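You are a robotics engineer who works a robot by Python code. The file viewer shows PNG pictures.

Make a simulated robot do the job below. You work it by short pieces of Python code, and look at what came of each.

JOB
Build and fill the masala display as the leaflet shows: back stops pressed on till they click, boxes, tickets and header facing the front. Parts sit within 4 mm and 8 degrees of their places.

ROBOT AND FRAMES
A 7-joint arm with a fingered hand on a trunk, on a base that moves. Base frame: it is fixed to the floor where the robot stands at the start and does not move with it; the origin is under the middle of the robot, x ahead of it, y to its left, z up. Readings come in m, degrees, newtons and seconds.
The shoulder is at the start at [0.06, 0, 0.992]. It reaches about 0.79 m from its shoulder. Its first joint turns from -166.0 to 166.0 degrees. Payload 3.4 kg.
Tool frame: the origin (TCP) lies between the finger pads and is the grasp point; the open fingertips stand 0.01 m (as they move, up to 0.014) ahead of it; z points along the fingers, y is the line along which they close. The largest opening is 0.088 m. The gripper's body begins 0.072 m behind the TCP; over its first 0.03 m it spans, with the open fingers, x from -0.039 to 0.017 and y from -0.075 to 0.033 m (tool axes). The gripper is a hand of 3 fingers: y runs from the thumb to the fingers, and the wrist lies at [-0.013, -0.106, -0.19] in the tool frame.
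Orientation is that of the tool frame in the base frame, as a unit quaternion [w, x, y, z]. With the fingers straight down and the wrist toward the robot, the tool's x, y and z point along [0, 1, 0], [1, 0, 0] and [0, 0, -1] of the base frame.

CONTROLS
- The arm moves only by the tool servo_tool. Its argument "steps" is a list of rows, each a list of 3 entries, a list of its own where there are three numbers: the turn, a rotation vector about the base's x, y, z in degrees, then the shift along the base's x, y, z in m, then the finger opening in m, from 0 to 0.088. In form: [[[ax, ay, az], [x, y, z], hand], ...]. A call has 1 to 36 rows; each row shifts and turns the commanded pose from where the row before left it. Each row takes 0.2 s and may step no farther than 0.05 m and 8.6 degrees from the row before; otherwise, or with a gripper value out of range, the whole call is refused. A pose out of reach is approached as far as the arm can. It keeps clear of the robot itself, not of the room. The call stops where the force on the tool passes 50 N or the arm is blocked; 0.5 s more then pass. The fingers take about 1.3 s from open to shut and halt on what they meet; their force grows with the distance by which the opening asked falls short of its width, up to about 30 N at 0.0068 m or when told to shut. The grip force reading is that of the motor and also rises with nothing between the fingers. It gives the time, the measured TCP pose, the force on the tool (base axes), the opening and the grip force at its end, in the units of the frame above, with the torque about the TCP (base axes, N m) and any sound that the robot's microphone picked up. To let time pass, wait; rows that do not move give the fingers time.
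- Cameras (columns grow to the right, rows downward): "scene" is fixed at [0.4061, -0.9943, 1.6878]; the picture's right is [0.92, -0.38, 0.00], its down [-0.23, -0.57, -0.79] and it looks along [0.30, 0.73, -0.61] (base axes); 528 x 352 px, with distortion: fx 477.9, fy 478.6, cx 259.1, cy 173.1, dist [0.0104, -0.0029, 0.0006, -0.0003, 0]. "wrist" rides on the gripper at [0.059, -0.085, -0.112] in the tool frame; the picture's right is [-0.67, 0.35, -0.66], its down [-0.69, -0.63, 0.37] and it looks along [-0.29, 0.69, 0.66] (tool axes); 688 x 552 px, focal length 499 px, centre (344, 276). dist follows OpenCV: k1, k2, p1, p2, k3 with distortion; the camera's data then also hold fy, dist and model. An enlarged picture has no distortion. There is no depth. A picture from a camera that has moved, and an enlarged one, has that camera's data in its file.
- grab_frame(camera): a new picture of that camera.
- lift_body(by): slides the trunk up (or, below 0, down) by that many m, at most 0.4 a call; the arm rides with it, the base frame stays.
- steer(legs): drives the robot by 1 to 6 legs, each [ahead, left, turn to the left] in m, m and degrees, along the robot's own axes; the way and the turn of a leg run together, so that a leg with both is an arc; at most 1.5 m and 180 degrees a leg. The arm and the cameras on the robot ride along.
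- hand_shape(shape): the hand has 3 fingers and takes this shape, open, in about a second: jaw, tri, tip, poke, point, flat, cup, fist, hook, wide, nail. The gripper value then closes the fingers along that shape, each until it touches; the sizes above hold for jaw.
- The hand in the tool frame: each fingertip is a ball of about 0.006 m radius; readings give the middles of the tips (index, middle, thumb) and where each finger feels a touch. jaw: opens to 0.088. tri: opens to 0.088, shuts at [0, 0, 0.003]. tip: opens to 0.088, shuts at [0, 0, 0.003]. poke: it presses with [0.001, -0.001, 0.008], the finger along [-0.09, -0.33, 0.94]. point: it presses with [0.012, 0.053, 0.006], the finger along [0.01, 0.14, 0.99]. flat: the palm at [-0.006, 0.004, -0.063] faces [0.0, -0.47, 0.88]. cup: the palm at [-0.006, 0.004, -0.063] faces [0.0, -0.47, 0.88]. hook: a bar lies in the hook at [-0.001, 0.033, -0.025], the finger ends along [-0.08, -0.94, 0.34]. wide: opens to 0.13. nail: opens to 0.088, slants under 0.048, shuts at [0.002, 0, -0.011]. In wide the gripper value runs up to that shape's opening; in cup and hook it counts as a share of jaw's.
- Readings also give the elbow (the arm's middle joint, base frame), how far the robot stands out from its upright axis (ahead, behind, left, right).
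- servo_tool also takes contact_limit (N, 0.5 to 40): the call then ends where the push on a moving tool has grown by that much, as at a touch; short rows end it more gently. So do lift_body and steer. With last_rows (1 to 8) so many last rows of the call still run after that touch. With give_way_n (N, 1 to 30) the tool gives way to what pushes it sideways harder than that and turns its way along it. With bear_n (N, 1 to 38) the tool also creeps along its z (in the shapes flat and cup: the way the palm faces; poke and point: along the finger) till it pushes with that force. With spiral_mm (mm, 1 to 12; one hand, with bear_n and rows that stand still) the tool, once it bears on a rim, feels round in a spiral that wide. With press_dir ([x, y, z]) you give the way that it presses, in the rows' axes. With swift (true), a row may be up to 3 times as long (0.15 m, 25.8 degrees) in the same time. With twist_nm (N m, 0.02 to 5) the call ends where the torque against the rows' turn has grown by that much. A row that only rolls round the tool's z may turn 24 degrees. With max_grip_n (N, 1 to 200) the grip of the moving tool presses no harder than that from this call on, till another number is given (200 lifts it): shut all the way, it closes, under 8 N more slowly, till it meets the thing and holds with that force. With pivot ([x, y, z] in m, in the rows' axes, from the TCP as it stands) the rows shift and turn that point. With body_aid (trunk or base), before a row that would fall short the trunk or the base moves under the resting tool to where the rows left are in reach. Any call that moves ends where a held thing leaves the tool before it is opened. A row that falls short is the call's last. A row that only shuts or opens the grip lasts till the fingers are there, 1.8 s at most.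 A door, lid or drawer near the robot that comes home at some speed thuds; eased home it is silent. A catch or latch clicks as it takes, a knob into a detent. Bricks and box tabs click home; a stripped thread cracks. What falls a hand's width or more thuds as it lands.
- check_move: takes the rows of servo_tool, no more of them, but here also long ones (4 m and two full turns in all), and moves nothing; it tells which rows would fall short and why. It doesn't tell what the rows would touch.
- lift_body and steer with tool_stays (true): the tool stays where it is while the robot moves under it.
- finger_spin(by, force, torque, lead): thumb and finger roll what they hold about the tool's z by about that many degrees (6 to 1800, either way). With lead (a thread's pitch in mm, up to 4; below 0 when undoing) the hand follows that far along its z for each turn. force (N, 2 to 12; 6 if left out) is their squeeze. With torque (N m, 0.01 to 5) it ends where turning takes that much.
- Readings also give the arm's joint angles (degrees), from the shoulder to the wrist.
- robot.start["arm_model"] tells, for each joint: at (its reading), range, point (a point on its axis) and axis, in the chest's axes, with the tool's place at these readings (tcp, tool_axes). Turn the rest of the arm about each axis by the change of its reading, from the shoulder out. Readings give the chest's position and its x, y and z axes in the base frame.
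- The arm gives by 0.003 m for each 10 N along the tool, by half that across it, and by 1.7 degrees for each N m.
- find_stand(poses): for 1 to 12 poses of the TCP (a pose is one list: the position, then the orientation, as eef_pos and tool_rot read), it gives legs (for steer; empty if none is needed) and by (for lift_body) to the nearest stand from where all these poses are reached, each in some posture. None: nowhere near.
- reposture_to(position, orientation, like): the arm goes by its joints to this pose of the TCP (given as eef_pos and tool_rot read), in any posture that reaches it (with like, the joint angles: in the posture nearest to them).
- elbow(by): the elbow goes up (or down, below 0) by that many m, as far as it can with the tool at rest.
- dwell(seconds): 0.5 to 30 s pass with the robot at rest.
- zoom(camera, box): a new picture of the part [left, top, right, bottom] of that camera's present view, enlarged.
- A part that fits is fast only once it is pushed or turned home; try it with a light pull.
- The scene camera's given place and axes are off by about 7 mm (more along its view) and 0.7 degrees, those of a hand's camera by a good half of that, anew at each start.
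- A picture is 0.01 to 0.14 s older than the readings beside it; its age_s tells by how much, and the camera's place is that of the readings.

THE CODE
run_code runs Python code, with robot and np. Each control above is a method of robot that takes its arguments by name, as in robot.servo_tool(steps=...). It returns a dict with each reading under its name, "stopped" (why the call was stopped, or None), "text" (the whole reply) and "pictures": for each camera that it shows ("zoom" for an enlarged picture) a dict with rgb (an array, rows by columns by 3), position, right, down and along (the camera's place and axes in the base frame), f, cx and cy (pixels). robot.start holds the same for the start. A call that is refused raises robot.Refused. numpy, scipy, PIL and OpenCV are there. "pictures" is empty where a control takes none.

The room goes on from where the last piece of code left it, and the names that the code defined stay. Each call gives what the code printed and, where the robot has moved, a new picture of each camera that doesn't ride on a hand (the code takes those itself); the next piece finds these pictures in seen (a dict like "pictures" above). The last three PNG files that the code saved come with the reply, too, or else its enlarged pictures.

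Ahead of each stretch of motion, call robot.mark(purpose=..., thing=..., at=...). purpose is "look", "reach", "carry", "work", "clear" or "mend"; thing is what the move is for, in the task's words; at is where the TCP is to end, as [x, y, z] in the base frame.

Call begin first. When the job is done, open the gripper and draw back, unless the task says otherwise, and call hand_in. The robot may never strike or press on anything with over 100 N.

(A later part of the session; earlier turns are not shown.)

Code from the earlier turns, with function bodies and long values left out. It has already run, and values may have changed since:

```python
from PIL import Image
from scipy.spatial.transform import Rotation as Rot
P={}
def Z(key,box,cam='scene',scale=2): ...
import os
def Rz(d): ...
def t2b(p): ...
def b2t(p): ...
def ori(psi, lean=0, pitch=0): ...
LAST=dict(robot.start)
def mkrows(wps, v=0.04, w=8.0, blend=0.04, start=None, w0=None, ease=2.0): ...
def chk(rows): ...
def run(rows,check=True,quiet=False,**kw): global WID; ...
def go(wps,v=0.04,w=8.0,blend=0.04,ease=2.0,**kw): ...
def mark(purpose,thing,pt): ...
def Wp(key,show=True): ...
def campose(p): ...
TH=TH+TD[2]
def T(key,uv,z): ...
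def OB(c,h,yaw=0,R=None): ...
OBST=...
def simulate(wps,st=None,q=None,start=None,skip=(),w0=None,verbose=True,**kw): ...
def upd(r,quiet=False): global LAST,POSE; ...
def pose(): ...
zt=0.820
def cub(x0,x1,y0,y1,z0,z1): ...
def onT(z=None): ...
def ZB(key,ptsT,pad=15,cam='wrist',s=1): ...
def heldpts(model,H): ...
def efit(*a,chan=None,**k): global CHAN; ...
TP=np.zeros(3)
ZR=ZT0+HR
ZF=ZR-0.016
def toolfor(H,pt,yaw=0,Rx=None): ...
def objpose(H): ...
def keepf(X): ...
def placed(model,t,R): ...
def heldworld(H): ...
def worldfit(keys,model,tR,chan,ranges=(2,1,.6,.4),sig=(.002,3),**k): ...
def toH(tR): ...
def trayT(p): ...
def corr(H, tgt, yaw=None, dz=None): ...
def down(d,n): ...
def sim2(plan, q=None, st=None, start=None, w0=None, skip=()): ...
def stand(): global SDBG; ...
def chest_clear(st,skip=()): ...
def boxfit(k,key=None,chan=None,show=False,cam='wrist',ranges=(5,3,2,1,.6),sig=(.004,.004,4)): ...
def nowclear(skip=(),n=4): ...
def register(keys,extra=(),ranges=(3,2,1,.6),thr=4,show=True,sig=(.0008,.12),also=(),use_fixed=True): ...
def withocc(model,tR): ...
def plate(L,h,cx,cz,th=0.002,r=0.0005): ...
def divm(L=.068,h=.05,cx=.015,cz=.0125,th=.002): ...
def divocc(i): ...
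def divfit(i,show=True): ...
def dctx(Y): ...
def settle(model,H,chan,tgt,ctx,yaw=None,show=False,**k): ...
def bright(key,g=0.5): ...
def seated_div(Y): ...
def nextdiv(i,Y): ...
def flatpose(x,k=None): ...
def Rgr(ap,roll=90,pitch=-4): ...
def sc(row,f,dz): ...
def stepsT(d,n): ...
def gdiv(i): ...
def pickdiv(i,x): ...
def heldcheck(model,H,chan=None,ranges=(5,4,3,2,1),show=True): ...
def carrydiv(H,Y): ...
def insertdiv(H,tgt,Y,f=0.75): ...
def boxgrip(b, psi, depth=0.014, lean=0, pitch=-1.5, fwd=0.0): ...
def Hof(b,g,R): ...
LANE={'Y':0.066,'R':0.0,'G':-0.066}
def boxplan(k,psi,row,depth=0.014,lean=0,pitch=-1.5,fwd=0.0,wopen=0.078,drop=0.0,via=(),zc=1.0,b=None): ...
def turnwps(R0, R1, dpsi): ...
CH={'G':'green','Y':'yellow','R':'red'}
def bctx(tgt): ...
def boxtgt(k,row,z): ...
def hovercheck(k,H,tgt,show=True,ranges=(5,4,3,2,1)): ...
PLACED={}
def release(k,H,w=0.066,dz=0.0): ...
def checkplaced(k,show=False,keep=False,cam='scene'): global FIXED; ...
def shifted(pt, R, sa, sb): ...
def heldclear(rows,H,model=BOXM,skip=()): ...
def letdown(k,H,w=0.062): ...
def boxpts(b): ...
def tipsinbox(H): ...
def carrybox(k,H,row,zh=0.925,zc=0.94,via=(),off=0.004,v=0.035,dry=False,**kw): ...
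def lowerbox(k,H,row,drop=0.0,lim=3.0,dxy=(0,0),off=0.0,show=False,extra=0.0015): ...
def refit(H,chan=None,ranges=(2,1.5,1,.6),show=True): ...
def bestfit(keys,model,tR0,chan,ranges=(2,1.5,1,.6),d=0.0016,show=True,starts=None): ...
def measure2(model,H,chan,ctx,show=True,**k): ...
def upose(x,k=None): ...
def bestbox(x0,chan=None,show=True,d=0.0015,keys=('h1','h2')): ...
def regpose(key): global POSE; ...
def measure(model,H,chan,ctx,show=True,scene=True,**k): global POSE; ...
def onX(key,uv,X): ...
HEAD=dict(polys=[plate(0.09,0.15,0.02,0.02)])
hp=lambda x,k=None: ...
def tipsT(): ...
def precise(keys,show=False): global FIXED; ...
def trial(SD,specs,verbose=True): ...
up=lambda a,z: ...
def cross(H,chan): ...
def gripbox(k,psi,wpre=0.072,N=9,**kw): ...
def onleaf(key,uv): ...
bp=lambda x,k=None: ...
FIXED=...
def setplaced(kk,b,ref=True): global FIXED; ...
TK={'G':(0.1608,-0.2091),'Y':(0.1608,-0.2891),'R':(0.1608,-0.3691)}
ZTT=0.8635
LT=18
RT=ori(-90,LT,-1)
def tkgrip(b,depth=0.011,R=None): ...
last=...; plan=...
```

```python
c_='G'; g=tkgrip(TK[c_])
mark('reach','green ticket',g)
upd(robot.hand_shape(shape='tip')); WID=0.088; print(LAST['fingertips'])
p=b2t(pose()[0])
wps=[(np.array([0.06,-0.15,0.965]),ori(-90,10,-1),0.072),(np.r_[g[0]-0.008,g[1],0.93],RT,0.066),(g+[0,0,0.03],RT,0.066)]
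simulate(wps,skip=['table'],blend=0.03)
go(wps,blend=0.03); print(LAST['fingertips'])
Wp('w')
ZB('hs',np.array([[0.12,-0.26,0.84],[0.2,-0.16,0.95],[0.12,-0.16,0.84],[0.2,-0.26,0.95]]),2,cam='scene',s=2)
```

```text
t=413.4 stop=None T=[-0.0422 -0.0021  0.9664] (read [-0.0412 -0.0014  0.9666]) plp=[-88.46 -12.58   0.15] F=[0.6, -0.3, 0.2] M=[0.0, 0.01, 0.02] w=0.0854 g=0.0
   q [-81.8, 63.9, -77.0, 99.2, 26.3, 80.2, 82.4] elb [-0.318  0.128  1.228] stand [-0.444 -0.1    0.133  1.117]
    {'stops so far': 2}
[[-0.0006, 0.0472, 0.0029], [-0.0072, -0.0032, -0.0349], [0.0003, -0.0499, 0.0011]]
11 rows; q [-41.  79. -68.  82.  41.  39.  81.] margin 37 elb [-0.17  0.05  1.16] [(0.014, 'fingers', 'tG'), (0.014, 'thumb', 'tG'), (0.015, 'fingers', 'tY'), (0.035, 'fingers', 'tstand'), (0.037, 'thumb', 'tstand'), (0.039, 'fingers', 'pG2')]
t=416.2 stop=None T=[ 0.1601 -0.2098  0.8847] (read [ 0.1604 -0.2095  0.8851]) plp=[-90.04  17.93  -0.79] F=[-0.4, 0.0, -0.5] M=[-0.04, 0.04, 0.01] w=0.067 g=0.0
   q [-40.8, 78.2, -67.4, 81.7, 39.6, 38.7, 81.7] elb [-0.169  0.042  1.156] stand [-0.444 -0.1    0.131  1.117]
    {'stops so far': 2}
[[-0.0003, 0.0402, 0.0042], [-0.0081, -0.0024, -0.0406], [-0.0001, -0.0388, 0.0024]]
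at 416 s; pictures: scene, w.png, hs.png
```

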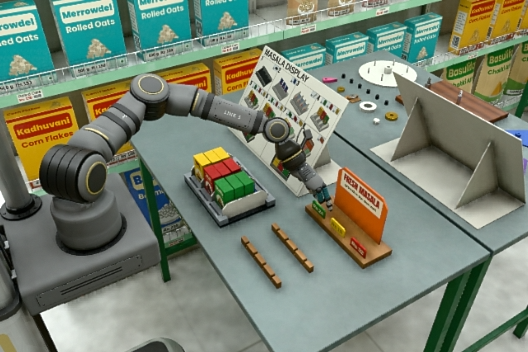

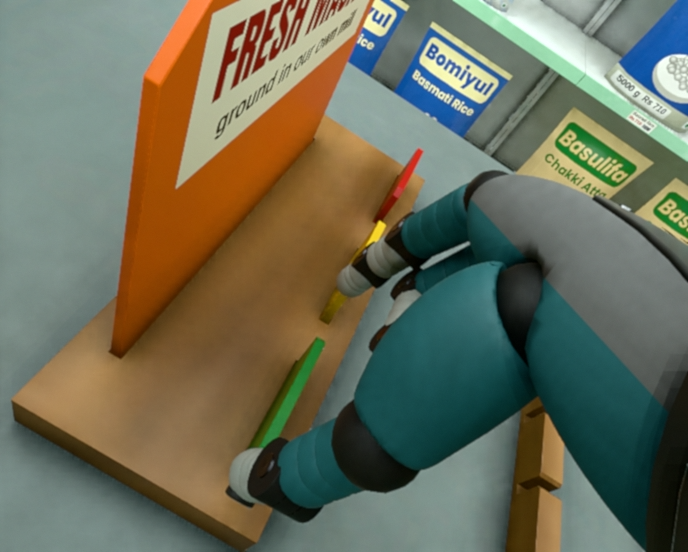

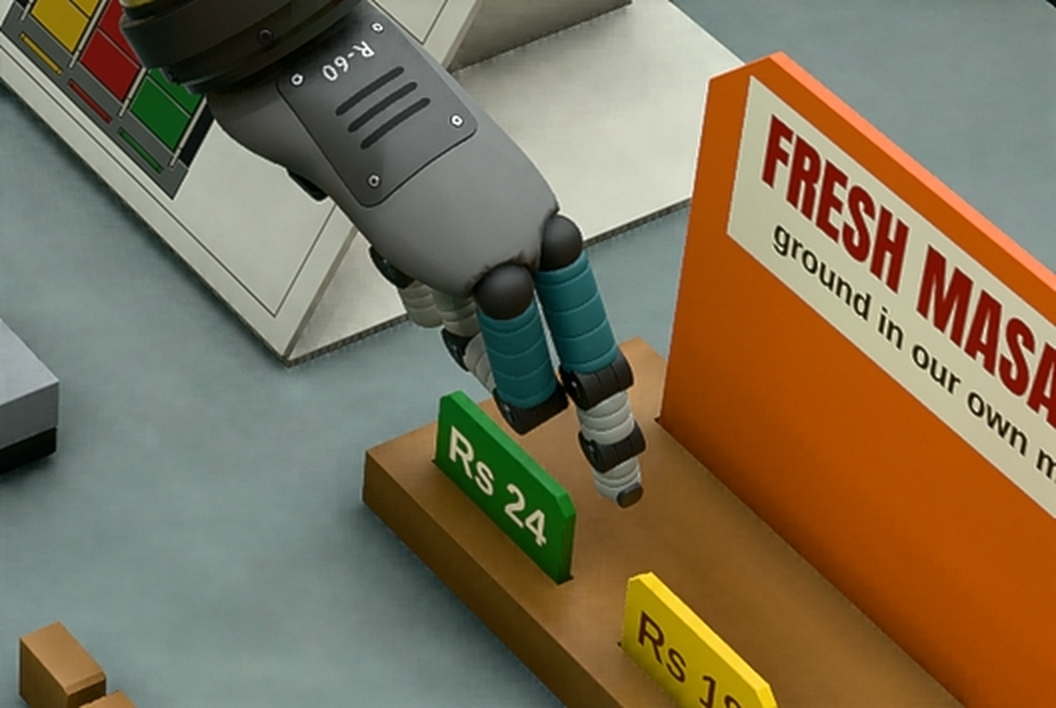

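```python
TH_=0.040
def mktick(h): return dict(polys=[plate(0.027,h,0.004,0.004)])
TICK=mktick(TH_)
tkp=lambda x,k=None:(t2b([x[0],x[1],x[3]-TH_]),Rz(TH+90+x[2])@Rot.from_euler('X',x[4],degrees=True).as_matrix())
def tkfit(c_,show=True,x0=None):
    b=TK[c_]; pts=[np.array([b[0]+a,b[1]+c,z]) for a in (-.006,.006) for c in (-.03,.03) for z in (0.834,0.866)]
    ZB('t1',pts,pad=20); ZB('t2',pts,pad=4,cam='scene')
    M_=dict(TICK,occ=[cub(-.05,.05,-.02,.02,-0.004,0.836-(ZTT-TH_))])
    x0=np.array([b[0],b[1],0,ZTT,0]) if x0 is None else x0
    xs=efit(['t2'],M_,tkp,x0,[.001,.0004,1,.0004,2],ranges=(2,1,.6),chan=CH[c_],show=show)
    xw=efit(['t1'],M_,tkp,xs,[.002,.002,.5,.001,.3],ranges=(3,2,1,.6),chan=CH[c_],show=show)
    return xs,xw
xs,xw=tkfit(c_); print(b2t(pose()[0]),b2t(LAST['eef_pos']))
```

```text
t2: n=116 miss=9 med=0.054mm
  fit [ 0.1607 -0.2092  0.094   0.863  -0.4834] +- [0.0007 0.0008 0.1758 0.001  0.6547]
  t1: n=79 miss=46 med=0.047mm
  fit [ 0.1597 -0.2067  0.0672  0.8678  0.9039] +- [0.0005 0.002  0.1891 0.0026 0.5723]
[ 0.1601 -0.2098  0.8847] [ 0.1604 -0.2095  0.8851]
at 416 s; pictures: t2.png, t1.png
```

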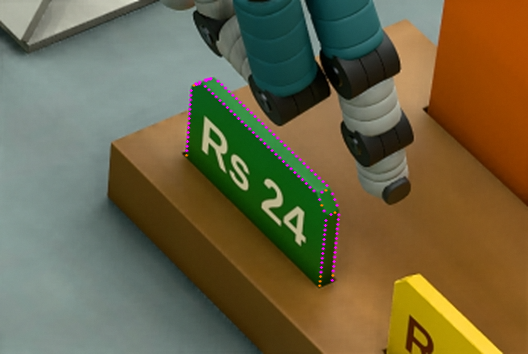

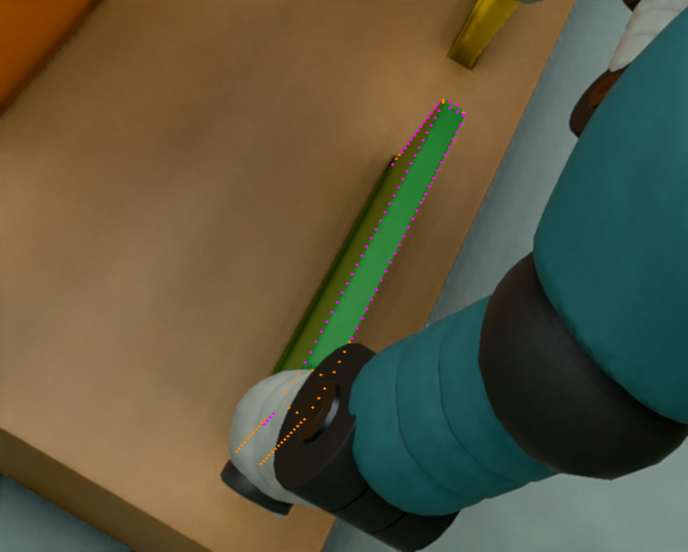

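```python
ZB('st',np.array([[0.14,-0.42,0.82],[0.24,-0.16,0.84],[0.14,-0.16,0.82],[0.24,-0.42,0.88]]),2,cam='scene')
STM=dict(polys=[cub(-.045,.045,-.12,.12,0,0.016)])
occ=[]
for c2,b in TK.items(): occ+=placed(TICK,np.array([b[0]-0.191,b[1]+0.289,ZTT-TH_-zt]),Rz(90))
occ+=placed(HEAD,np.array([0.0302,0,0.004]),Rz(90))
xS=efit(['st'],dict(STM,occ=occ),onT(),np.array([0.191,-0.2889,0]),[.002,.002,1],ranges=(3,2,1,.6),show=True)
for c2 in 'GYR':
    b=TK[c2]; ZB('t2',[np.array([b[0]+a,b[1]+c,z]) for a in (-.006,.006) for c in (-.03,.03) for z in (0.834,0.866)],pad=4,cam='scene')
    x=efit(['t2'],dict(TICK,occ=[cub(-.05,.05,-.02,.02,-0.004,0.836-(ZTT-TH_))]),lambda x,k=None:tkp([x[0],x[1],0,ZTT,x[2]]),np.array([b[0],b[1],0]),[.001,.001,2],ranges=(2,1,.6),chan=CH[c2],show=False)
os.remove('t2.png')
```

```text
  st: n=493 miss=55 med=0.236mm
  fit [ 0.1908 -0.2884  0.1182] +- [0.0001 0.0001 0.0581]
  t2: n=115 miss=10 med=0.060mm
  fit [ 0.1604 -0.2097 -0.6024] +- [0.0005 0.0002 0.7069]
  t2: n=111 miss=14 med=0.078mm
  fit [ 0.1605 -0.2896 -0.7261] +- [0.0005 0.0001 0.68  ]
  t2: n=110 miss=15 med=0.069mm
  fit [ 0.1605 -0.3695 -0.4516] +- [0.0005 0.0002 0.7602]
at 416 s; pictures: st.png
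```

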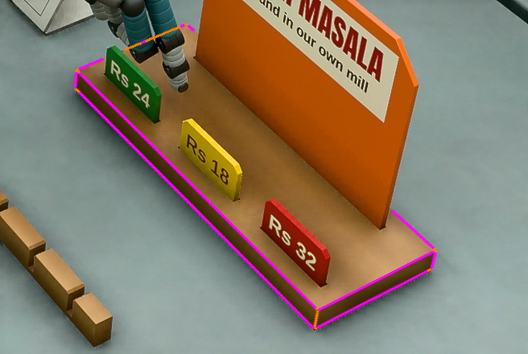

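```python
ZTT=0.8632
TK={'G':(0.1608,-0.2091),'Y':(0.1608,-0.2891),'R':(0.1608,-0.3691)}
INSTAND=['G','Y','R','H']
def standparts():
    out=[(dict(polys=[cub(-.0452,.0452,-.12,.12,0,0.016)]),t2b([0.1908,-0.2887,zt]),Rz(TH+0.05))]
    for c2 in INSTAND:
        out.append((HEAD,t2b([0.2210,-0.2889,0.824]),Rz(TH+90)) if c2=='H' else (TICK,t2b([*TK[c2],ZTT-TH_]),Rz(TH+90)))
    return out
def regstand(show=True,extra=(),skip=()):
    global FIXED,POSE
    POSE=campose(robot.grab_frame(camera='wrist')['pictures']['wrist'])
    Wp('r0',False); keep=FIXED; FIXED=[(dict(m,ref=(m is not HEAD)),t,R) for m,t,R in standparts()]
    try: register(['r0'],extra=extra,show=show,sig=(.001,.05))
    finally: FIXED=keep
    regpose('r0'); print('  true TCP',b2t(pose()[0]))
regstand()
```

```text
reg r0: n=487 med=0.131mm dv [-1.2815  0.8443 -0.662 ] [0.0188 0.0044 0.163 ]
  true TCP [ 0.1609 -0.2084  0.8842]
at 416 s; pictures: r0.png
```

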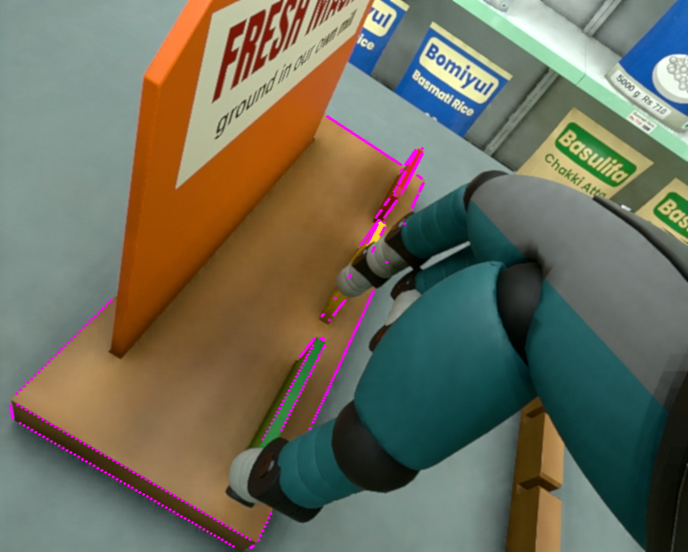

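```python
RT=ori(-90,LT,-1.3)
def tkdown(c_,depth=0.011,w=0.062):
    g=tkgrip(TK[c_],depth)
    run(mkrows([(g,RT,w)],v=0.01,ease=1)+[[[0,0,0],[0,0,0],w]],contact_limit=4)
    regstand(); tipsrel(c_)
def tipsrel(c_):
    t,R=pose(); print('  tips rel ticket top centre mm',[((b2t(t+R@np.array(a))-[*TK[c_],ZTT])*1000).round(1).tolist() for a in LAST['fingertips'][::2]])
tkdown(c_)
ZB('t2',[np.array([TK[c_][0]+a,TK[c_][1]+c,z]) for a in (-.01,.01) for c in (-.05,.05) for z in (0.834,0.88)],pad=2,cam='scene',s=2)
```

```text
t=417.9 stop=None T=[ 0.1597 -0.2106  0.856 ] (read [ 0.1596 -0.21    0.8554]) plp=[-90.49  17.62  -1.27] F=[-0.3, 0.0, 0.2] M=[0.02, 0.01, 0.0] w=0.0648 g=0.0
   q [-40.5, 83.7, -67.4, 79.6, 42.9, 38.2, 83.3] elb [-0.167  0.044  1.136] stand [-0.444 -0.101  0.133  1.119]
    {'stops so far': 2}
  reg r0: n=527 med=0.169mm dv [-1.3644  1.6021 -0.6024] [-0.0302  0.0375  0.1616]
  true TCP [ 0.1599 -0.2086  0.8549]
  tips rel ticket top centre mm [[1.0, -35.7, -11.3], [0.4, 37.3, -12.8]]
at 418 s; pictures: scene, r0.png, t2.png
```

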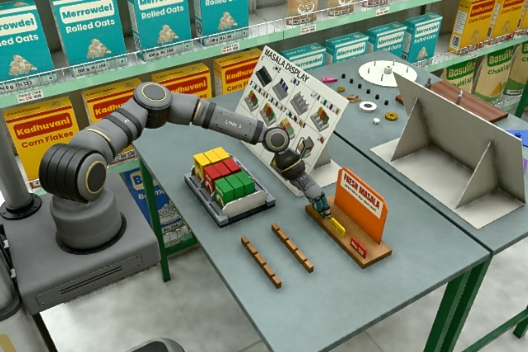

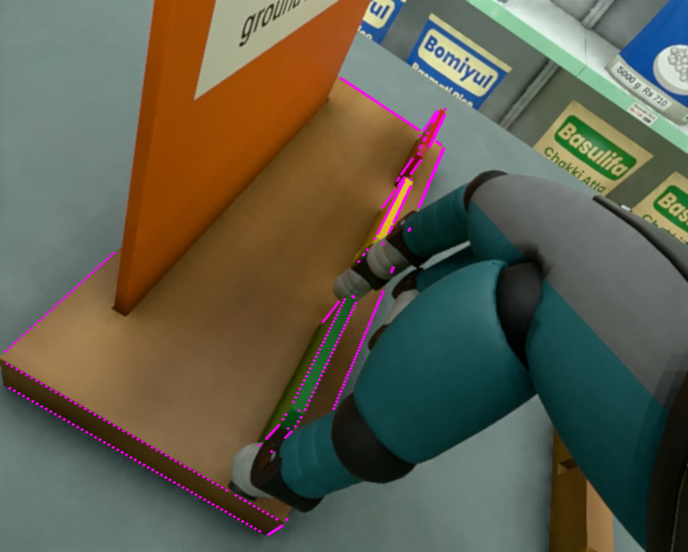

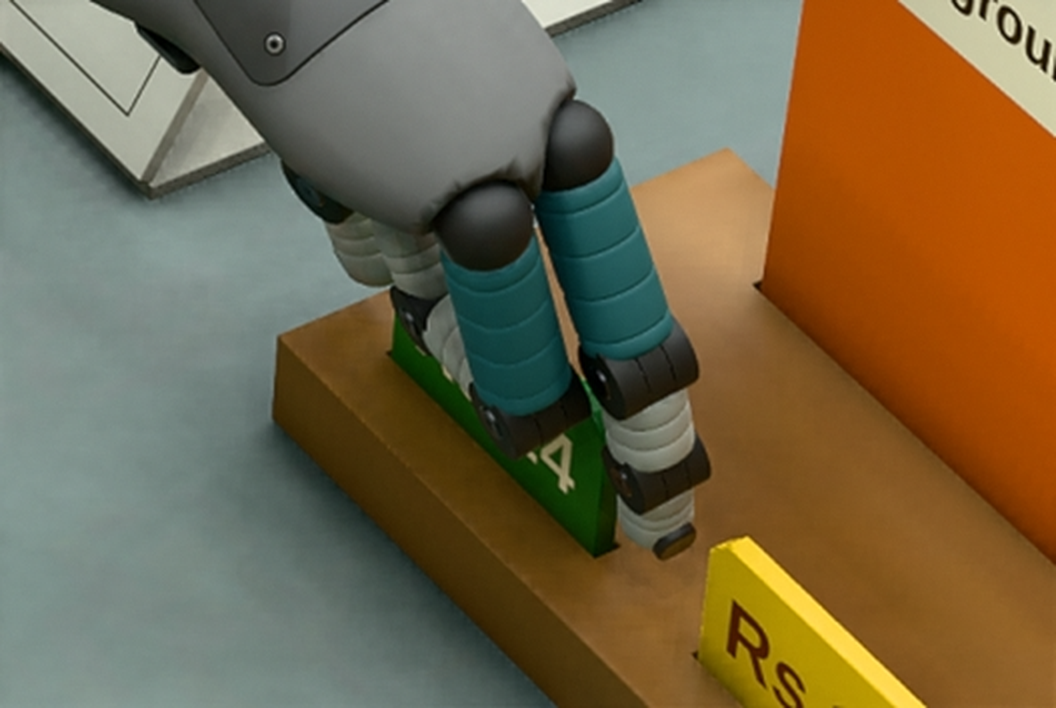

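```python
run([[[0,0,0],[0,0,0],0.0]],max_grip_n=6); print(LAST['fingertips'],LAST.get('touch'))
regstand(); tipsrel(c_)
```

```text
t=420.1 stop=None T=[ 0.1583 -0.2094  0.8558] (read [ 0.1587 -0.2091  0.8554]) plp=[-90.53  17.76  -1.41] F=[0.4, -2.3, -0.2] M=[-0.03, -0.02, -0.02] w=0.0494 g=6.0
   q [-40.7, 83.7, -67.4, 79.9, 42.9, 38.1, 83.3] elb [-0.164  0.046  1.137] stand [-0.444 -0.1    0.131  1.119]
    {'mean force': [0.02, -0.7, 0.1], 'touch': [[0.0006, 0.0256, 0.0029], None, [0.0001, -0.0284, 0.0031]], 'stops so far': 2}
[[0.0004, 0.0284, 0.003], [-0.0069, -0.0031, -0.0482], [0.0, -0.0329, 0.0028]] [[0.0006, 0.0256, 0.0029], None, [0.0001, -0.0284, 0.0031]]
  reg r0: n=456 med=0.143mm dv [-1.1685  0.5758  0.0848] [-0.1165 -0.0115  0.0941]
  true TCP [ 0.1589 -0.2085  0.8547]
  tips rel ticket top centre mm [[-0.9, -27.8, -10.5], [-0.7, 33.5, -11.9]]
at 420 s; pictures: scene, r0.png
```

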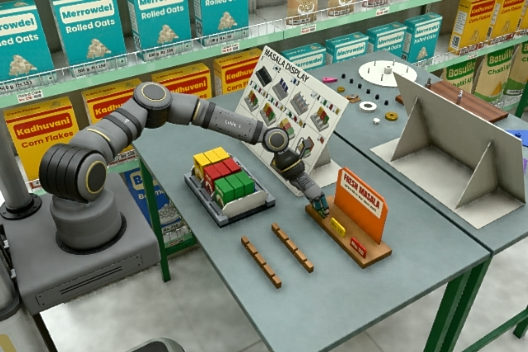

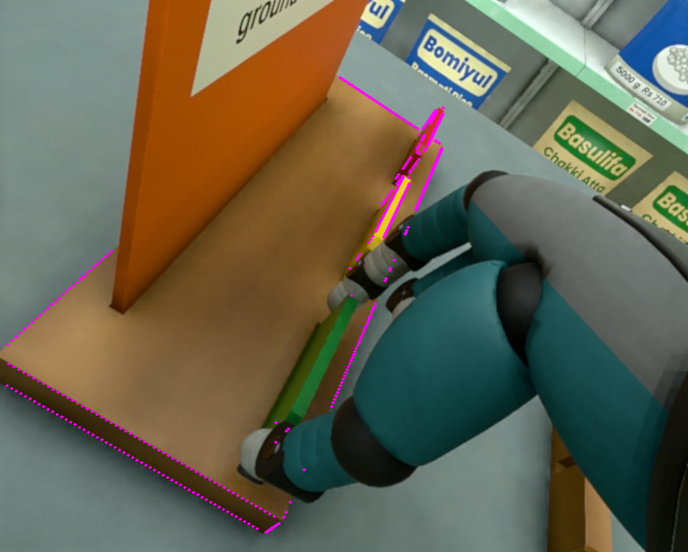

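```python
H=toH((t2b([TK[c_][0],TK[c_][1]+0.0005,ZTT-TH_]),Rz(TH+90)))
mark('carry','green ticket',trayT((-0.077,LANE[c_],0.866)))
run(stepsT([0.0005,-0.001,0],1)+stepsT([0,0,0.028],6),check=False,contact_limit=6); print(LAST['fingertips'],LAST.get('touch'))
INSTAND.remove(c_); OBST.pop('t'+c_)
regstand(show=False); os.remove('r0.png') if os.path.exists('r0.png') else None
ZB('h1',heldpts(TICK,H),pad=25); ZB('h2',heldpts(TICK,H),pad=6,cam='scene',s=2); P['h1']['dv']=P['r0']['dv']
```

```text
t=421.9 stop=None T=[ 0.1601 -0.2091  0.8827] (read [ 0.1607 -0.2092  0.8833]) plp=[-90.48  17.71  -1.19] F=[-0.6, 0.3, -0.5] M=[-0.01, 0.0, -0.03] w=0.0495 g=6.4
   q [-41.3, 80.2, -68.8, 81.3, 41.7, 39.7, 81.5] elb [-0.17   0.046  1.152] stand [-0.443 -0.1    0.133  1.119]
    {'touch': [[-0.0006, 0.0247, 0.0029], None, [0.0004, -0.029, 0.0033]], 'stops so far': 2}
[[0.0004, 0.0284, 0.003], [-0.007, -0.0022, -0.0486], [0.0, -0.0329, 0.0028]] [[-0.0006, 0.0247, 0.0029], None, [0.0004, -0.029, 0.0033]]
  reg r0: n=426 med=0.151mm dv [0.3198 0.6627 0.3957] [0.0569 0.0183 0.2268]
  true TCP [ 0.1595 -0.2092  0.8823]
at 422 s; pictures: scene, h1.png, h2.png
```

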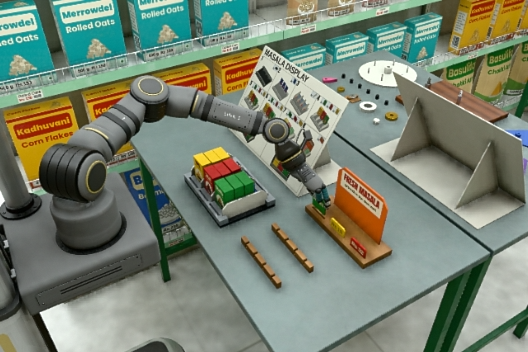

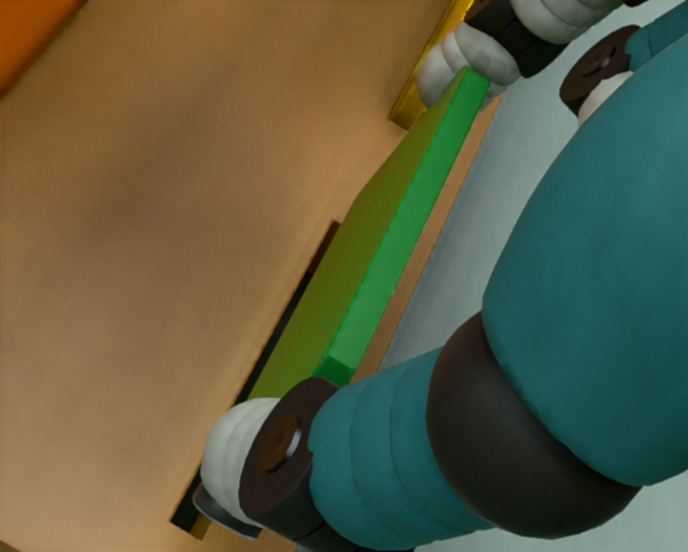

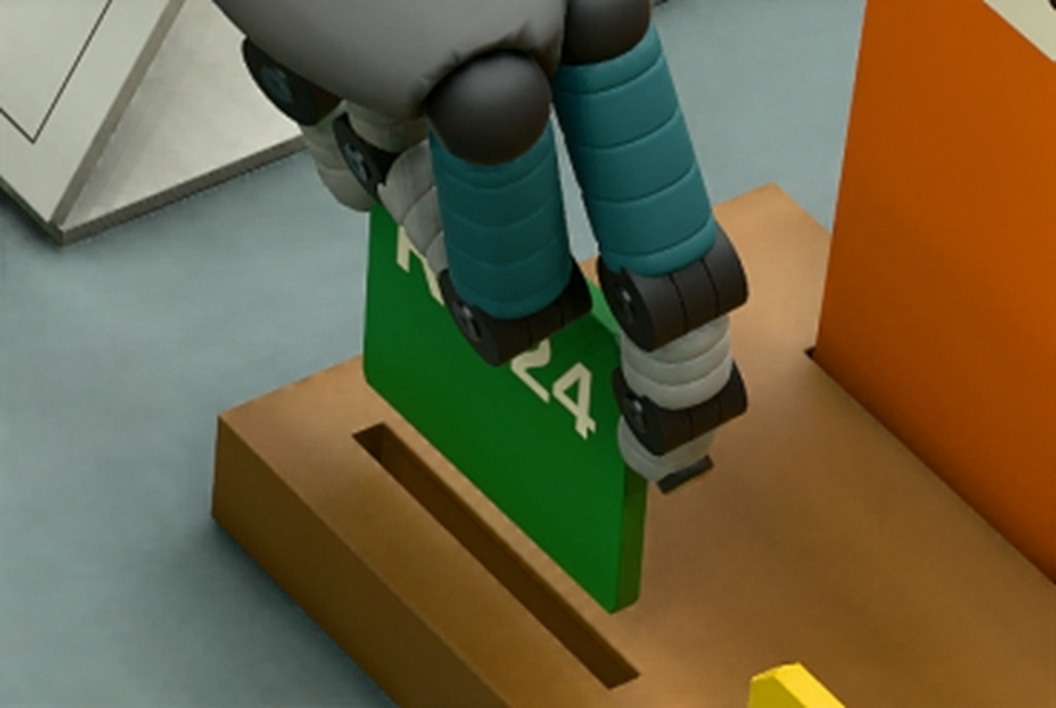

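```python
t0,R0=heldworld(H)
for h in (0.038,0.040,0.042,0.044):
    print(h); M_=mktick(h)
    tR=worldfit(['h1','h2'],M_,(t0-[0,0,h-TH_],R0),'green',ranges=(3,2,1,.6),show=abs(h-0.04)<1e-6)
```

```text
0.038
  h1: n=99 miss=84 med=0.088mm
  h2: n=58 miss=125 med=0.162mm
  fit [ 0.0004  0.0031 -0.0009  2.6817 -3.5289 -0.2442] +- [0.0001 0.0002 0.0002 0.3567 0.151  0.152 ]
  at [ 0.1624 -0.2063  0.8519] yaw,pitch,roll [89.84 -2.18 -3.98]
0.04
  h1: n=115 miss=71 med=0.109mm
  h2: n=89 miss=97 med=0.034mm
  fit [-0.0009  0.0003 -0.0037 -0.607  -1.8569  0.0948] +- [0.0001 0.0002 0.0001 0.2948 0.1615 0.1391]
  at [ 0.1606 -0.2089  0.847 ] yaw,pitch,roll [90.09  0.82 -1.82]
0.042
  h1: n=119 miss=70 med=0.091mm
  h2: n=84 miss=105 med=0.036mm
  fit [-0.001   0.0004 -0.0017 -0.712  -1.3668  0.0183] +- [0.0001 0.0002 0.0001 0.3651 0.1441 0.1515]
  at [ 0.1606 -0.2088  0.847 ] yaw,pitch,roll [90.02  0.85 -1.32]
0.044
  h1: n=111 miss=84 med=0.099mm
  h2: n=86 miss=109 med=0.053mm
  fit [ 0.      0.0017 -0.0013 -0.5551 -2.7591  0.0422] +- [0.0001 0.0002 0.0001 0.3721 0.1378 0.1445]
  at [ 0.1618 -0.2077  0.8454] yaw,pitch,roll [90.03  0.91 -2.72]
at 422 s; pictures: h1.png, h2.png
```

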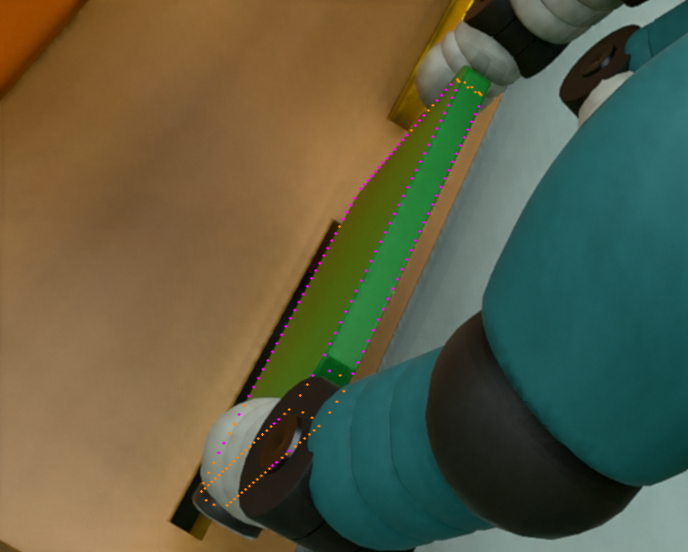

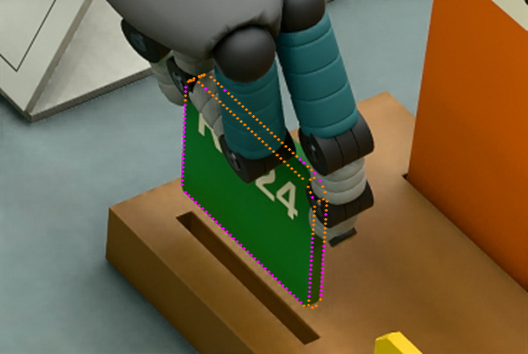

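```python
ims=[]
for h in (0.042,0.044):
    M_=mktick(h); R_=Rz(TH+90)@Rot.from_euler('YX',[0.8,-1.3],degrees=True).as_matrix()
    tR=worldfit(['h1','h2'],M_,(t2b([0.1606,-0.2088,0.847]),R_),None,ranges=(1,.6),show=True); Image.open('h1.png').save(f'a{int(h*1000)}.png')
os.remove('h1.png'); os.remove('h2.png')
```

```text
h1: n=122 miss=67 med=0.075mm
  h2: n=93 miss=96 med=0.043mm
  fit [-0.0001  0.0002 -0.0001  0.0368 -0.0225  0.0447] +- [0.0001 0.0001 0.0001 0.3321 0.1528 0.1051]
  at [ 0.1606 -0.2086  0.8469] yaw,pitch,roll [90.04  0.77 -1.33]
  h1: n=127 miss=68 med=0.052mm
  h2: n=88 miss=107 med=0.022mm
  fit [-0.0001  0.0003 -0.0002 -0.1901  0.3408 -0.0077] +- [0.0001 0.0001 0.0001 0.2266 0.1056 0.098 ]
  at [ 0.1606 -0.2085  0.8468] yaw,pitch,roll [90.    0.94 -0.93]
at 422 s; pictures: a42.png, a44.png
```

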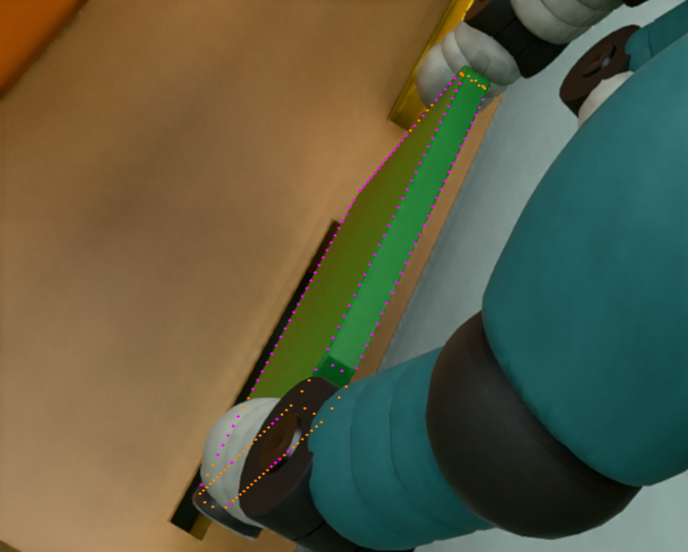

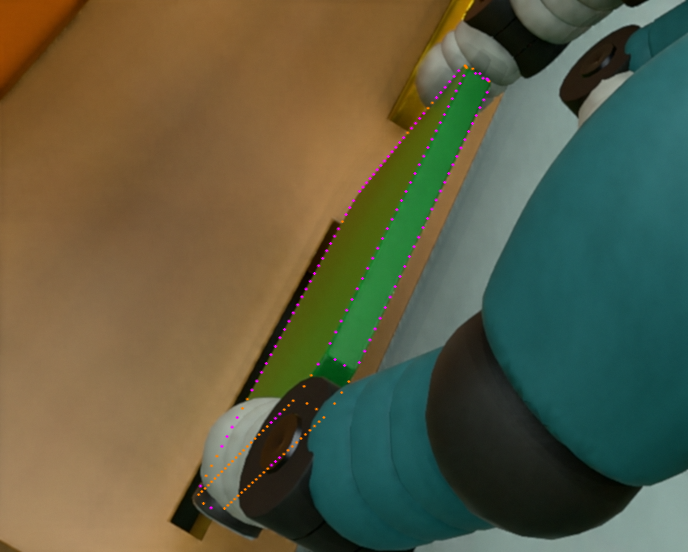

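```python
TH_=0.044; TICK=mktick(TH_); ZTT=0.8635
H=toH(tR)
def tctx(Y): return [(x_,Y+d,ZR) for x_ in (-0.088,-0.058) for d in (-0.045,0.045)]
def tkerr(H,tgt):
    o,e=objpose(H); print('err mm',((o-tgt)*1000).round(2),'yaw',round(e[0]-90,2),'side tilt',round(e[1],2),'fore-aft tilt',round(e[2],2))
def carrytk(c_,H):
    tgt=trayT((-0.076,LANE[c_],ZR+0.005)); pt,R2=toolfor(H,tgt,90+TP[2]); p,R=pose(); p=b2t(p)
    wps=[(np.r_[p[0]-0.01,p[1],0.93],None,0),(np.array([0.06,min(pt[1]-0.07,-0.12),0.975]),R2,0),(np.r_[pt[0]-0.003,pt[1],0.975],R2,0),(pt+[-0.002,0,0.02],R2,0),(pt,R2,0)]
    simulate([(a,b,0.05) for a,b,c in wps],w0=0.05,skip=['table','tray'],blend=0.02)
    rows=mkrows(wps,v=0.03,blend=0.02,ease=2.5); heldclear(rows,H,TICK,skip=['table','tray'])
    ok,t=chk(rows+down(0.022,1)); print(ok,'' if ok else t); assert ok
    run(rows); print('  touch',LAST.get('touch'))
    H2=measure(TICK,H,CH[c_],tctx(LANE[c_]),ranges=(4,3,2,1,.6)); tkerr(H2,tgt); print('slip',((H2[0]-H[0])*1000).round(1)); return H2,tgt
H,tgt=carrytk(c_,H)
```

```text
13 rows; q [-102.   70.  -73.  135.   45.   39.   94.] margin 10 elb [-0.4   0.15  1.2 ] [(-0.002, 'fingers', 'div-0.099'), (0.0, 'thumb', 'div-0.033'), (0.007, 'fingers', 'pG3'), (0.01, 'thumb', 'pG3'), (0.012, 'thumb', 'pR3'), (0.025, 'fingers', 'tY')]
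held [(0.008, 'div-0.033'), (0.008, 'div-0.099'), (0.012, 'tstand'), (0.017, 'pG3'), (0.021, 'pR3'), (0.025, 'pG1')]
True 
t=425.5 stop=None T=[-0.0768 -0.066   0.8874] (read [-0.0762 -0.0649  0.8869]) plp=[-90.27  16.9   -0.58] F=[1.3, -0.6, 0.1] M=[0.03, -0.02, 0.02] w=0.0502 g=6.2
   q [-102.2, 69.6, -73.4, 135.3, 44.4, 38.9, 94.3] elb [-0.405  0.15   1.201] stand [-0.443 -0.1    0.133  1.116]
    {'touch': [[0.0001, 0.0249, 0.004], None, [0.0001, -0.0289, 0.0036]], 'stops so far': 2}
  touch [[0.0001, 0.0249, 0.004], None, [0.0001, -0.0289, 0.0036]]
  reg h4: n=189 med=0.116mm  reg h1: n=107 med=0.105mm dv [0.8014 1.2547 0.0355] [ 0.009  -0.0336  0.0346]
  h1: n=109 miss=86 med=0.122mm
  h2: n=64 miss=126 med=0.056mm
  fit [ 0.0014  0.0037 -0.0027  1.4784 -2.5051 -0.795 ] +- [0.0001 0.0004 0.0002 0.4505 0.1722 0.1853]
  at [-0.0757 -0.061   0.8488] yaw,pitch,roll [89.57 -0.88 -2.72]
err mm [ 0.38  4.6  -3.29] yaw -0.43 side tilt -0.88 fore-aft tilt -2.72
slip [ 1.  -3.4  3.1]
at 425 s; pictures: scene, h4.png, h1.png, h2.png
```

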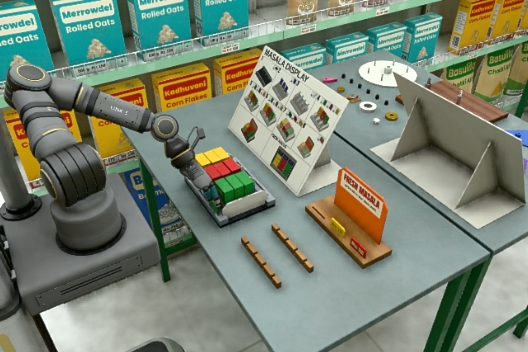

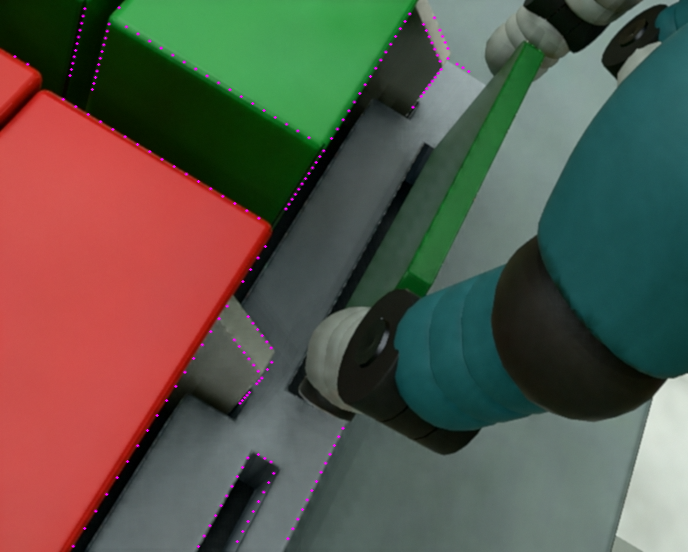

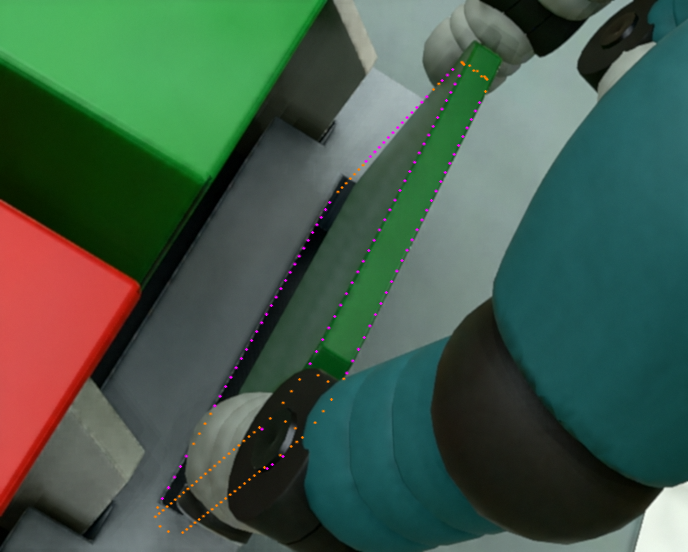

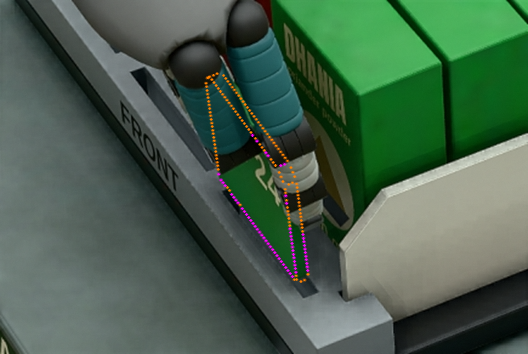

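```python
regpose('r0'); H0=toH(tR); regpose('h4'); print(objpose(H0))
def tkmeasure(H,c_,ranges=(1,.6,.4),show=True):
    global POSE
    POSE=campose(robot.grab_frame(camera='wrist')['pictures']['wrist'])
    pts=heldpts(TICK,H); Y=LANE[c_]
    Wp('h0',False); ZB('h4',pts+tctx(Y),pad=20); ZB('h1',pts,pad=15); ZB('h2',pts+[trayT((-0.076,Y+s*0.03,ZR)) for s in (-1,1)],pad=3,cam='scene')
    register(['h0','h4','h1'],extra=[(TICK,*heldworld(H))],show=show,sig=(.001,.05)); regpose('h4')
    for f in ('h0.png',):
        if os.path.exists(f): os.remove(f)
    return toH(worldfit(['h1','h2'],withocc(TICK,heldworld(H)),heldworld(H),None,ranges=ranges,sig=(.001,1.5),show=show))
H=tkmeasure(H0,c_); tkerr(H,tgt); print('slip',((H[0]-H0[0])*1000).round(1))
```

```text
(array([-0.0776, -0.0644,  0.8515]), array([90.3527,  0.2004, -0.0215]))
  reg h0: n=369 med=0.196mm  reg h4: n=189 med=0.115mm  reg h1: n=109 med=0.115mm dv [ 0.8406  1.4322 -0.0565] [ 0.0781 -0.0324  0.1049]
  h1: n=124 miss=71 med=0.081mm
  h2: n=84 miss=106 med=0.066mm
  fit [ 0.0002  0.0007  0.0005  0.3431  0.0132 -0.9139] +- [0.     0.0002 0.0001 0.2362 0.0883 0.1057]
  at [-0.0772 -0.0637  0.8521] yaw,pitch,roll [89.42 -0.08 -0.13]
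err mm [-1.16  1.82 -0.04] yaw -0.58 side tilt -0.08 fore-aft tilt -0.13
slip [ 0.5 -0.6 -0.3]
at 425 s; pictures: h4.png, h1.png, h2.png
```

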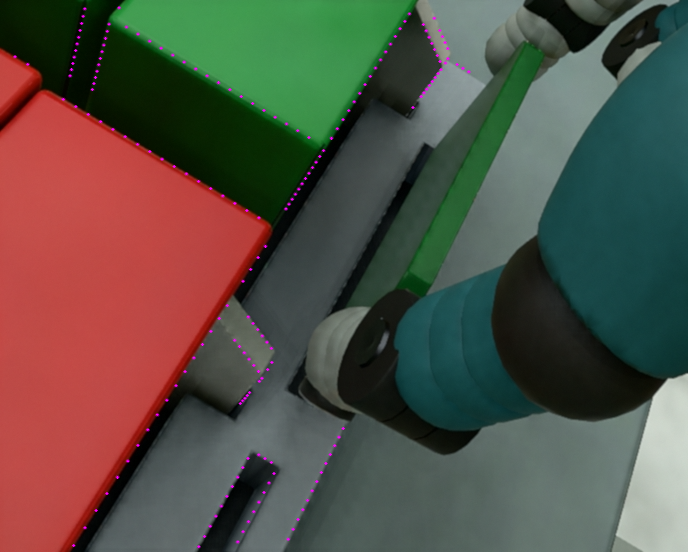

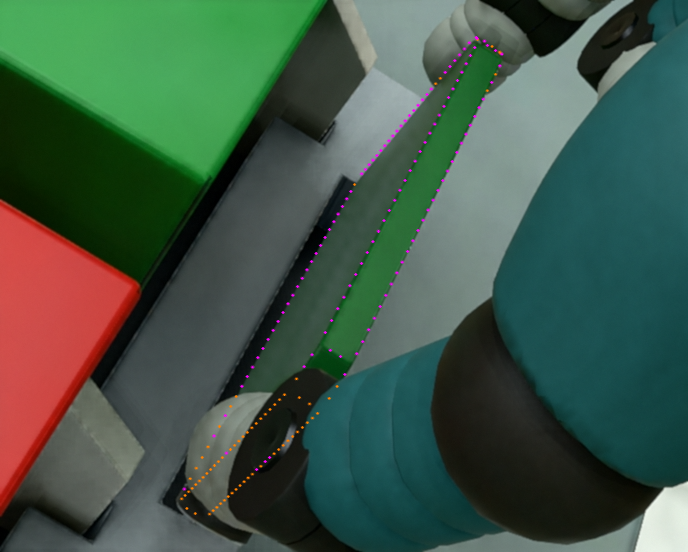

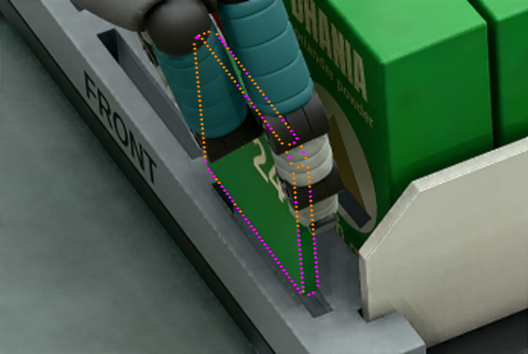

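```python
print('model slot corners',[trayT((-0.076+a*0.00235,LANE[c_]+b*0.0275,ZR)).round(4).tolist() for a in (1,-1) for b in (-1,1)])
print('wrist',T('h1',(343,176),ZR),T('h1',(162,502),ZR),T('h4',(289,389),ZR),T('h4',(425,144),ZR))
print('scene',T('h2',(320,317),ZR),T('h2',(333,310),ZR))
```

```text
model slot corners [[-0.0737, -0.0931, 0.8471], [-0.0737, -0.0381, 0.8471], [-0.0784, -0.0931, 0.8471], [-0.0784, -0.0381, 0.8471]]
wrist [-0.0739 -0.0928  0.8471] [-0.0739 -0.0378  0.8471] [-0.0741 -0.038   0.8471] [-0.0741 -0.0927  0.8471]
scene [-0.077  -0.0941  0.8471] [-0.0733 -0.0935  0.8471]
at 425 s; pictures: none, as the robot has not moved
```

```python
tgt=trayT((-0.0762,LANE[c_]+0.0001,ZR+0.0025))
def tktrim(H,tgt,dz,f=0.9):
    run([sc(corr(H,tgt,yaw=90+TP[2],dz=0),f,dz)],check=False)
    H2=tkmeasure(H,c_); tkerr(H2,tgt); os.remove('h4.png'); return H2
H=tktrim(H,tgt,-0.0025)
```

```text
t=426.8 stop=None T=[-0.0757 -0.0679  0.8859] (read [-0.0758 -0.0681  0.8862]) plp=[-89.73  16.86  -0.63] F=[-0.5, -0.5, -0.1] M=[0.0, 0.0, 0.01] w=0.0494 g=6.1
   q [-101.3, 69.4, -72.8, 135.4, 44.8, 37.6, 93.4] elb [-0.403  0.147  1.197] stand [-0.444 -0.1    0.133  1.116]
    {'touch': [[-0.0002, 0.0234, 0.0032], None, [-0.0009, -0.0294, 0.0032]], 'stops so far': 2}
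  reg h0: n=362 med=0.187mm  reg h4: n=182 med=0.132mm  reg h1: n=111 med=0.141mm dv [0.3986 0.5073 0.996 ] [ 0.0588 -0.1012  0.0977]
  h1: n=125 miss=70 med=0.110mm
  h2: n=84 miss=106 med=0.049mm
  fit [-0.0006 -0.0003  0.     -1.0013  0.2517  1.2019] +- [0.     0.0002 0.0001 0.233  0.0885 0.1012]
  at [-0.0759 -0.0668  0.85  ] yaw,pitch,roll [91.19  0.87  0.3 ]
err mm [ 0.38 -1.37  0.44] yaw 1.19 side tilt 0.87 fore-aft tilt 0.3
at 427 s; pictures: scene, h1.png, h2.png
```

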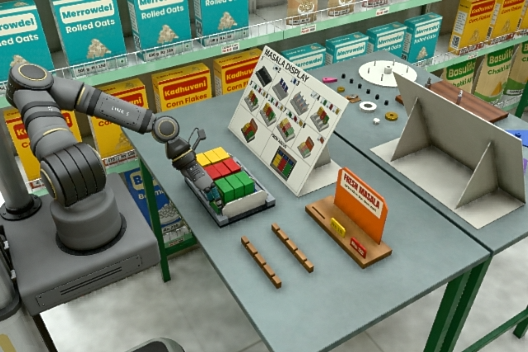

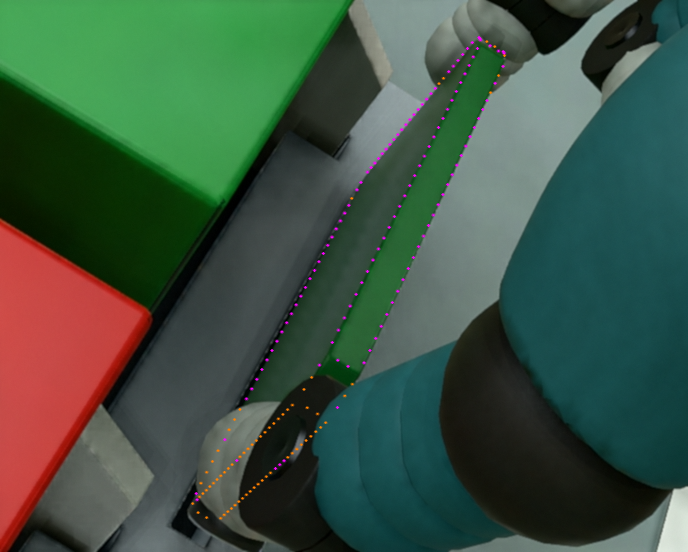

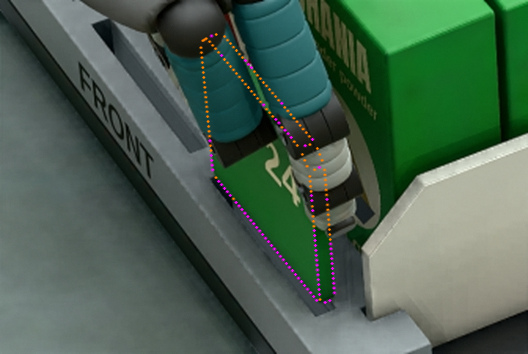

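```python
rows=[sc(corr(H,tgt,yaw=90+TP[2],dz=0),0.8,-0.0008)]+down(0.006,3)
run(rows,check=False,contact_limit=2.5)
H=tkmeasure(H,c_,ranges=(1.5,1,.6)); tkerr(H,trayT((-0.0762,LANE[c_],ZF))); os.remove('h4.png')
```

```text
t=428.0 stop=None T=[-0.0761 -0.0684  0.8791] (read [-0.075  -0.0682  0.8783]) plp=[-90.76  17.05   0.36] F=[0.2, 0.0, 0.2] M=[0.0, -0.02, 0.0] w=0.0494 g=6.2
   q [-100.1, 69.3, -71.6, 135.1, 46.0, 37.0, 93.8] elb [-0.398  0.146  1.2  ] stand [-0.444 -0.1    0.133  1.116]
    {'touch': [[0.0, 0.023, 0.0027], None, [-0.0005, -0.0298, 0.0034]], 'stops so far': 2}
  reg h0: n=359 med=0.191mm  reg h4: n=182 med=0.143mm  reg h1: n=110 med=0.142mm dv [0.1228 0.2254 0.2085] [ 0.0622 -0.1456  0.113 ]
  h1: n=100 miss=54 med=0.079mm
  h2: n=49 miss=99 med=0.073mm
  fit [-0.0005 -0.0002 -0.0003 -0.1531  0.7594  0.3272] +- [0.0002 0.0003 0.0002 0.3945 0.3102 0.1892]
  at [-0.076  -0.0664  0.8435] yaw,pitch,roll [90.51 -0.15  0.82]
err mm [ 0.2  -0.79 12.44] yaw 0.51 side tilt -0.15 fore-aft tilt 0.82
at 428 s; pictures: scene, h1.png, h2.png
```

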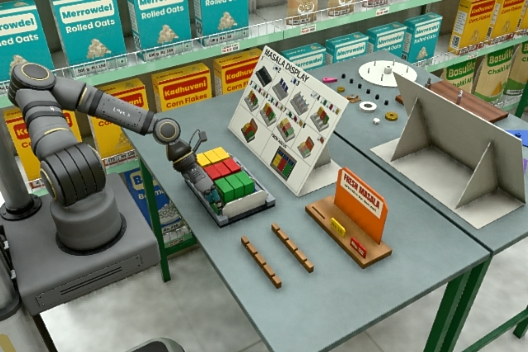

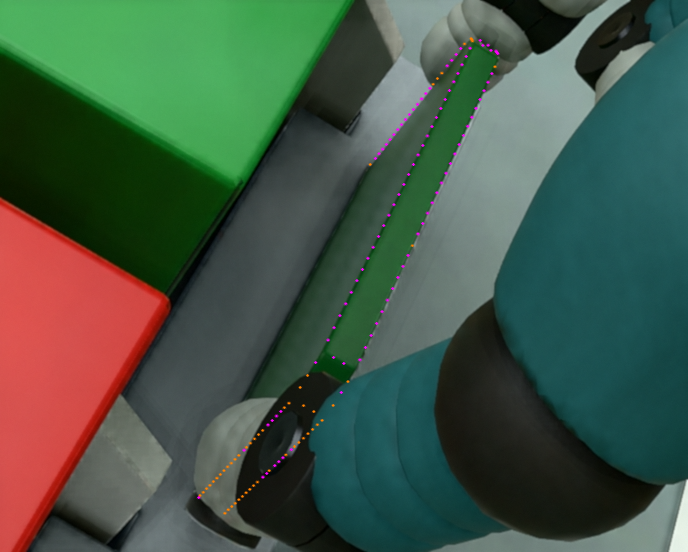

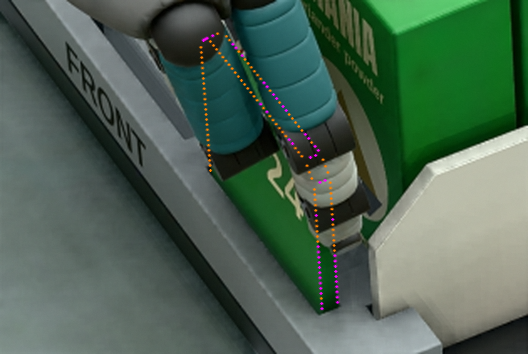

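```python
run(stepsT([-0.0003,0.0006,-0.0128],5),check=False,contact_limit=3.5)
H=tkmeasure(H,c_,ranges=(1.5,1,.6)); tkerr(H,trayT((-0.0762,LANE[c_],ZF))); os.remove('h4.png'); tipsT()
```

```text
t=429.6 stop=None T=[-0.0765 -0.0678  0.8681] (read [-0.0754 -0.0672  0.8682]) plp=[-90.64  17.03   0.3 ] F=[-0.5, -0.8, 0.8] M=[0.0, 0.0, 0.01] w=0.0499 g=5.8
   q [-99.0, 70.2, -69.0, 134.3, 47.2, 35.8, 94.6] elb [-0.392  0.146  1.193] stand [-0.444 -0.1    0.133  1.116]
    {'touch': [[-0.0001, 0.0238, 0.0031], None, [-0.0004, -0.0301, 0.0034]], 'stops so far': 2}
  reg h0: n=349 med=0.179mm  reg h4: n=161 med=0.126mm  reg h1: n=82 med=0.121mm dv [-0.9966  1.4223  0.8369] [ 0.1027 -0.0913  0.2309]
  h1: n=90 miss=38 med=0.062mm
  h2: n=34 miss=89 med=0.324mm
  fit [ 0.      0.0006  0.0003  0.6286  0.0541 -0.4975] +- [0.0003 0.0004 0.0002 0.5191 0.3722 0.156 ]
  at [-0.076  -0.0646  0.8314] yaw,pitch,roll [90.03 -0.64  0.74]
err mm [0.23 0.93 0.26] yaw 0.03 side tilt -0.64 fore-aft tilt 0.74
  tips T [[-0.0755, -0.0951, 0.8628], [-0.0971, -0.065, 0.9106], [-0.0737, -0.0339, 0.8636]]
at 430 s; pictures: scene, h1.png, h2.png
```

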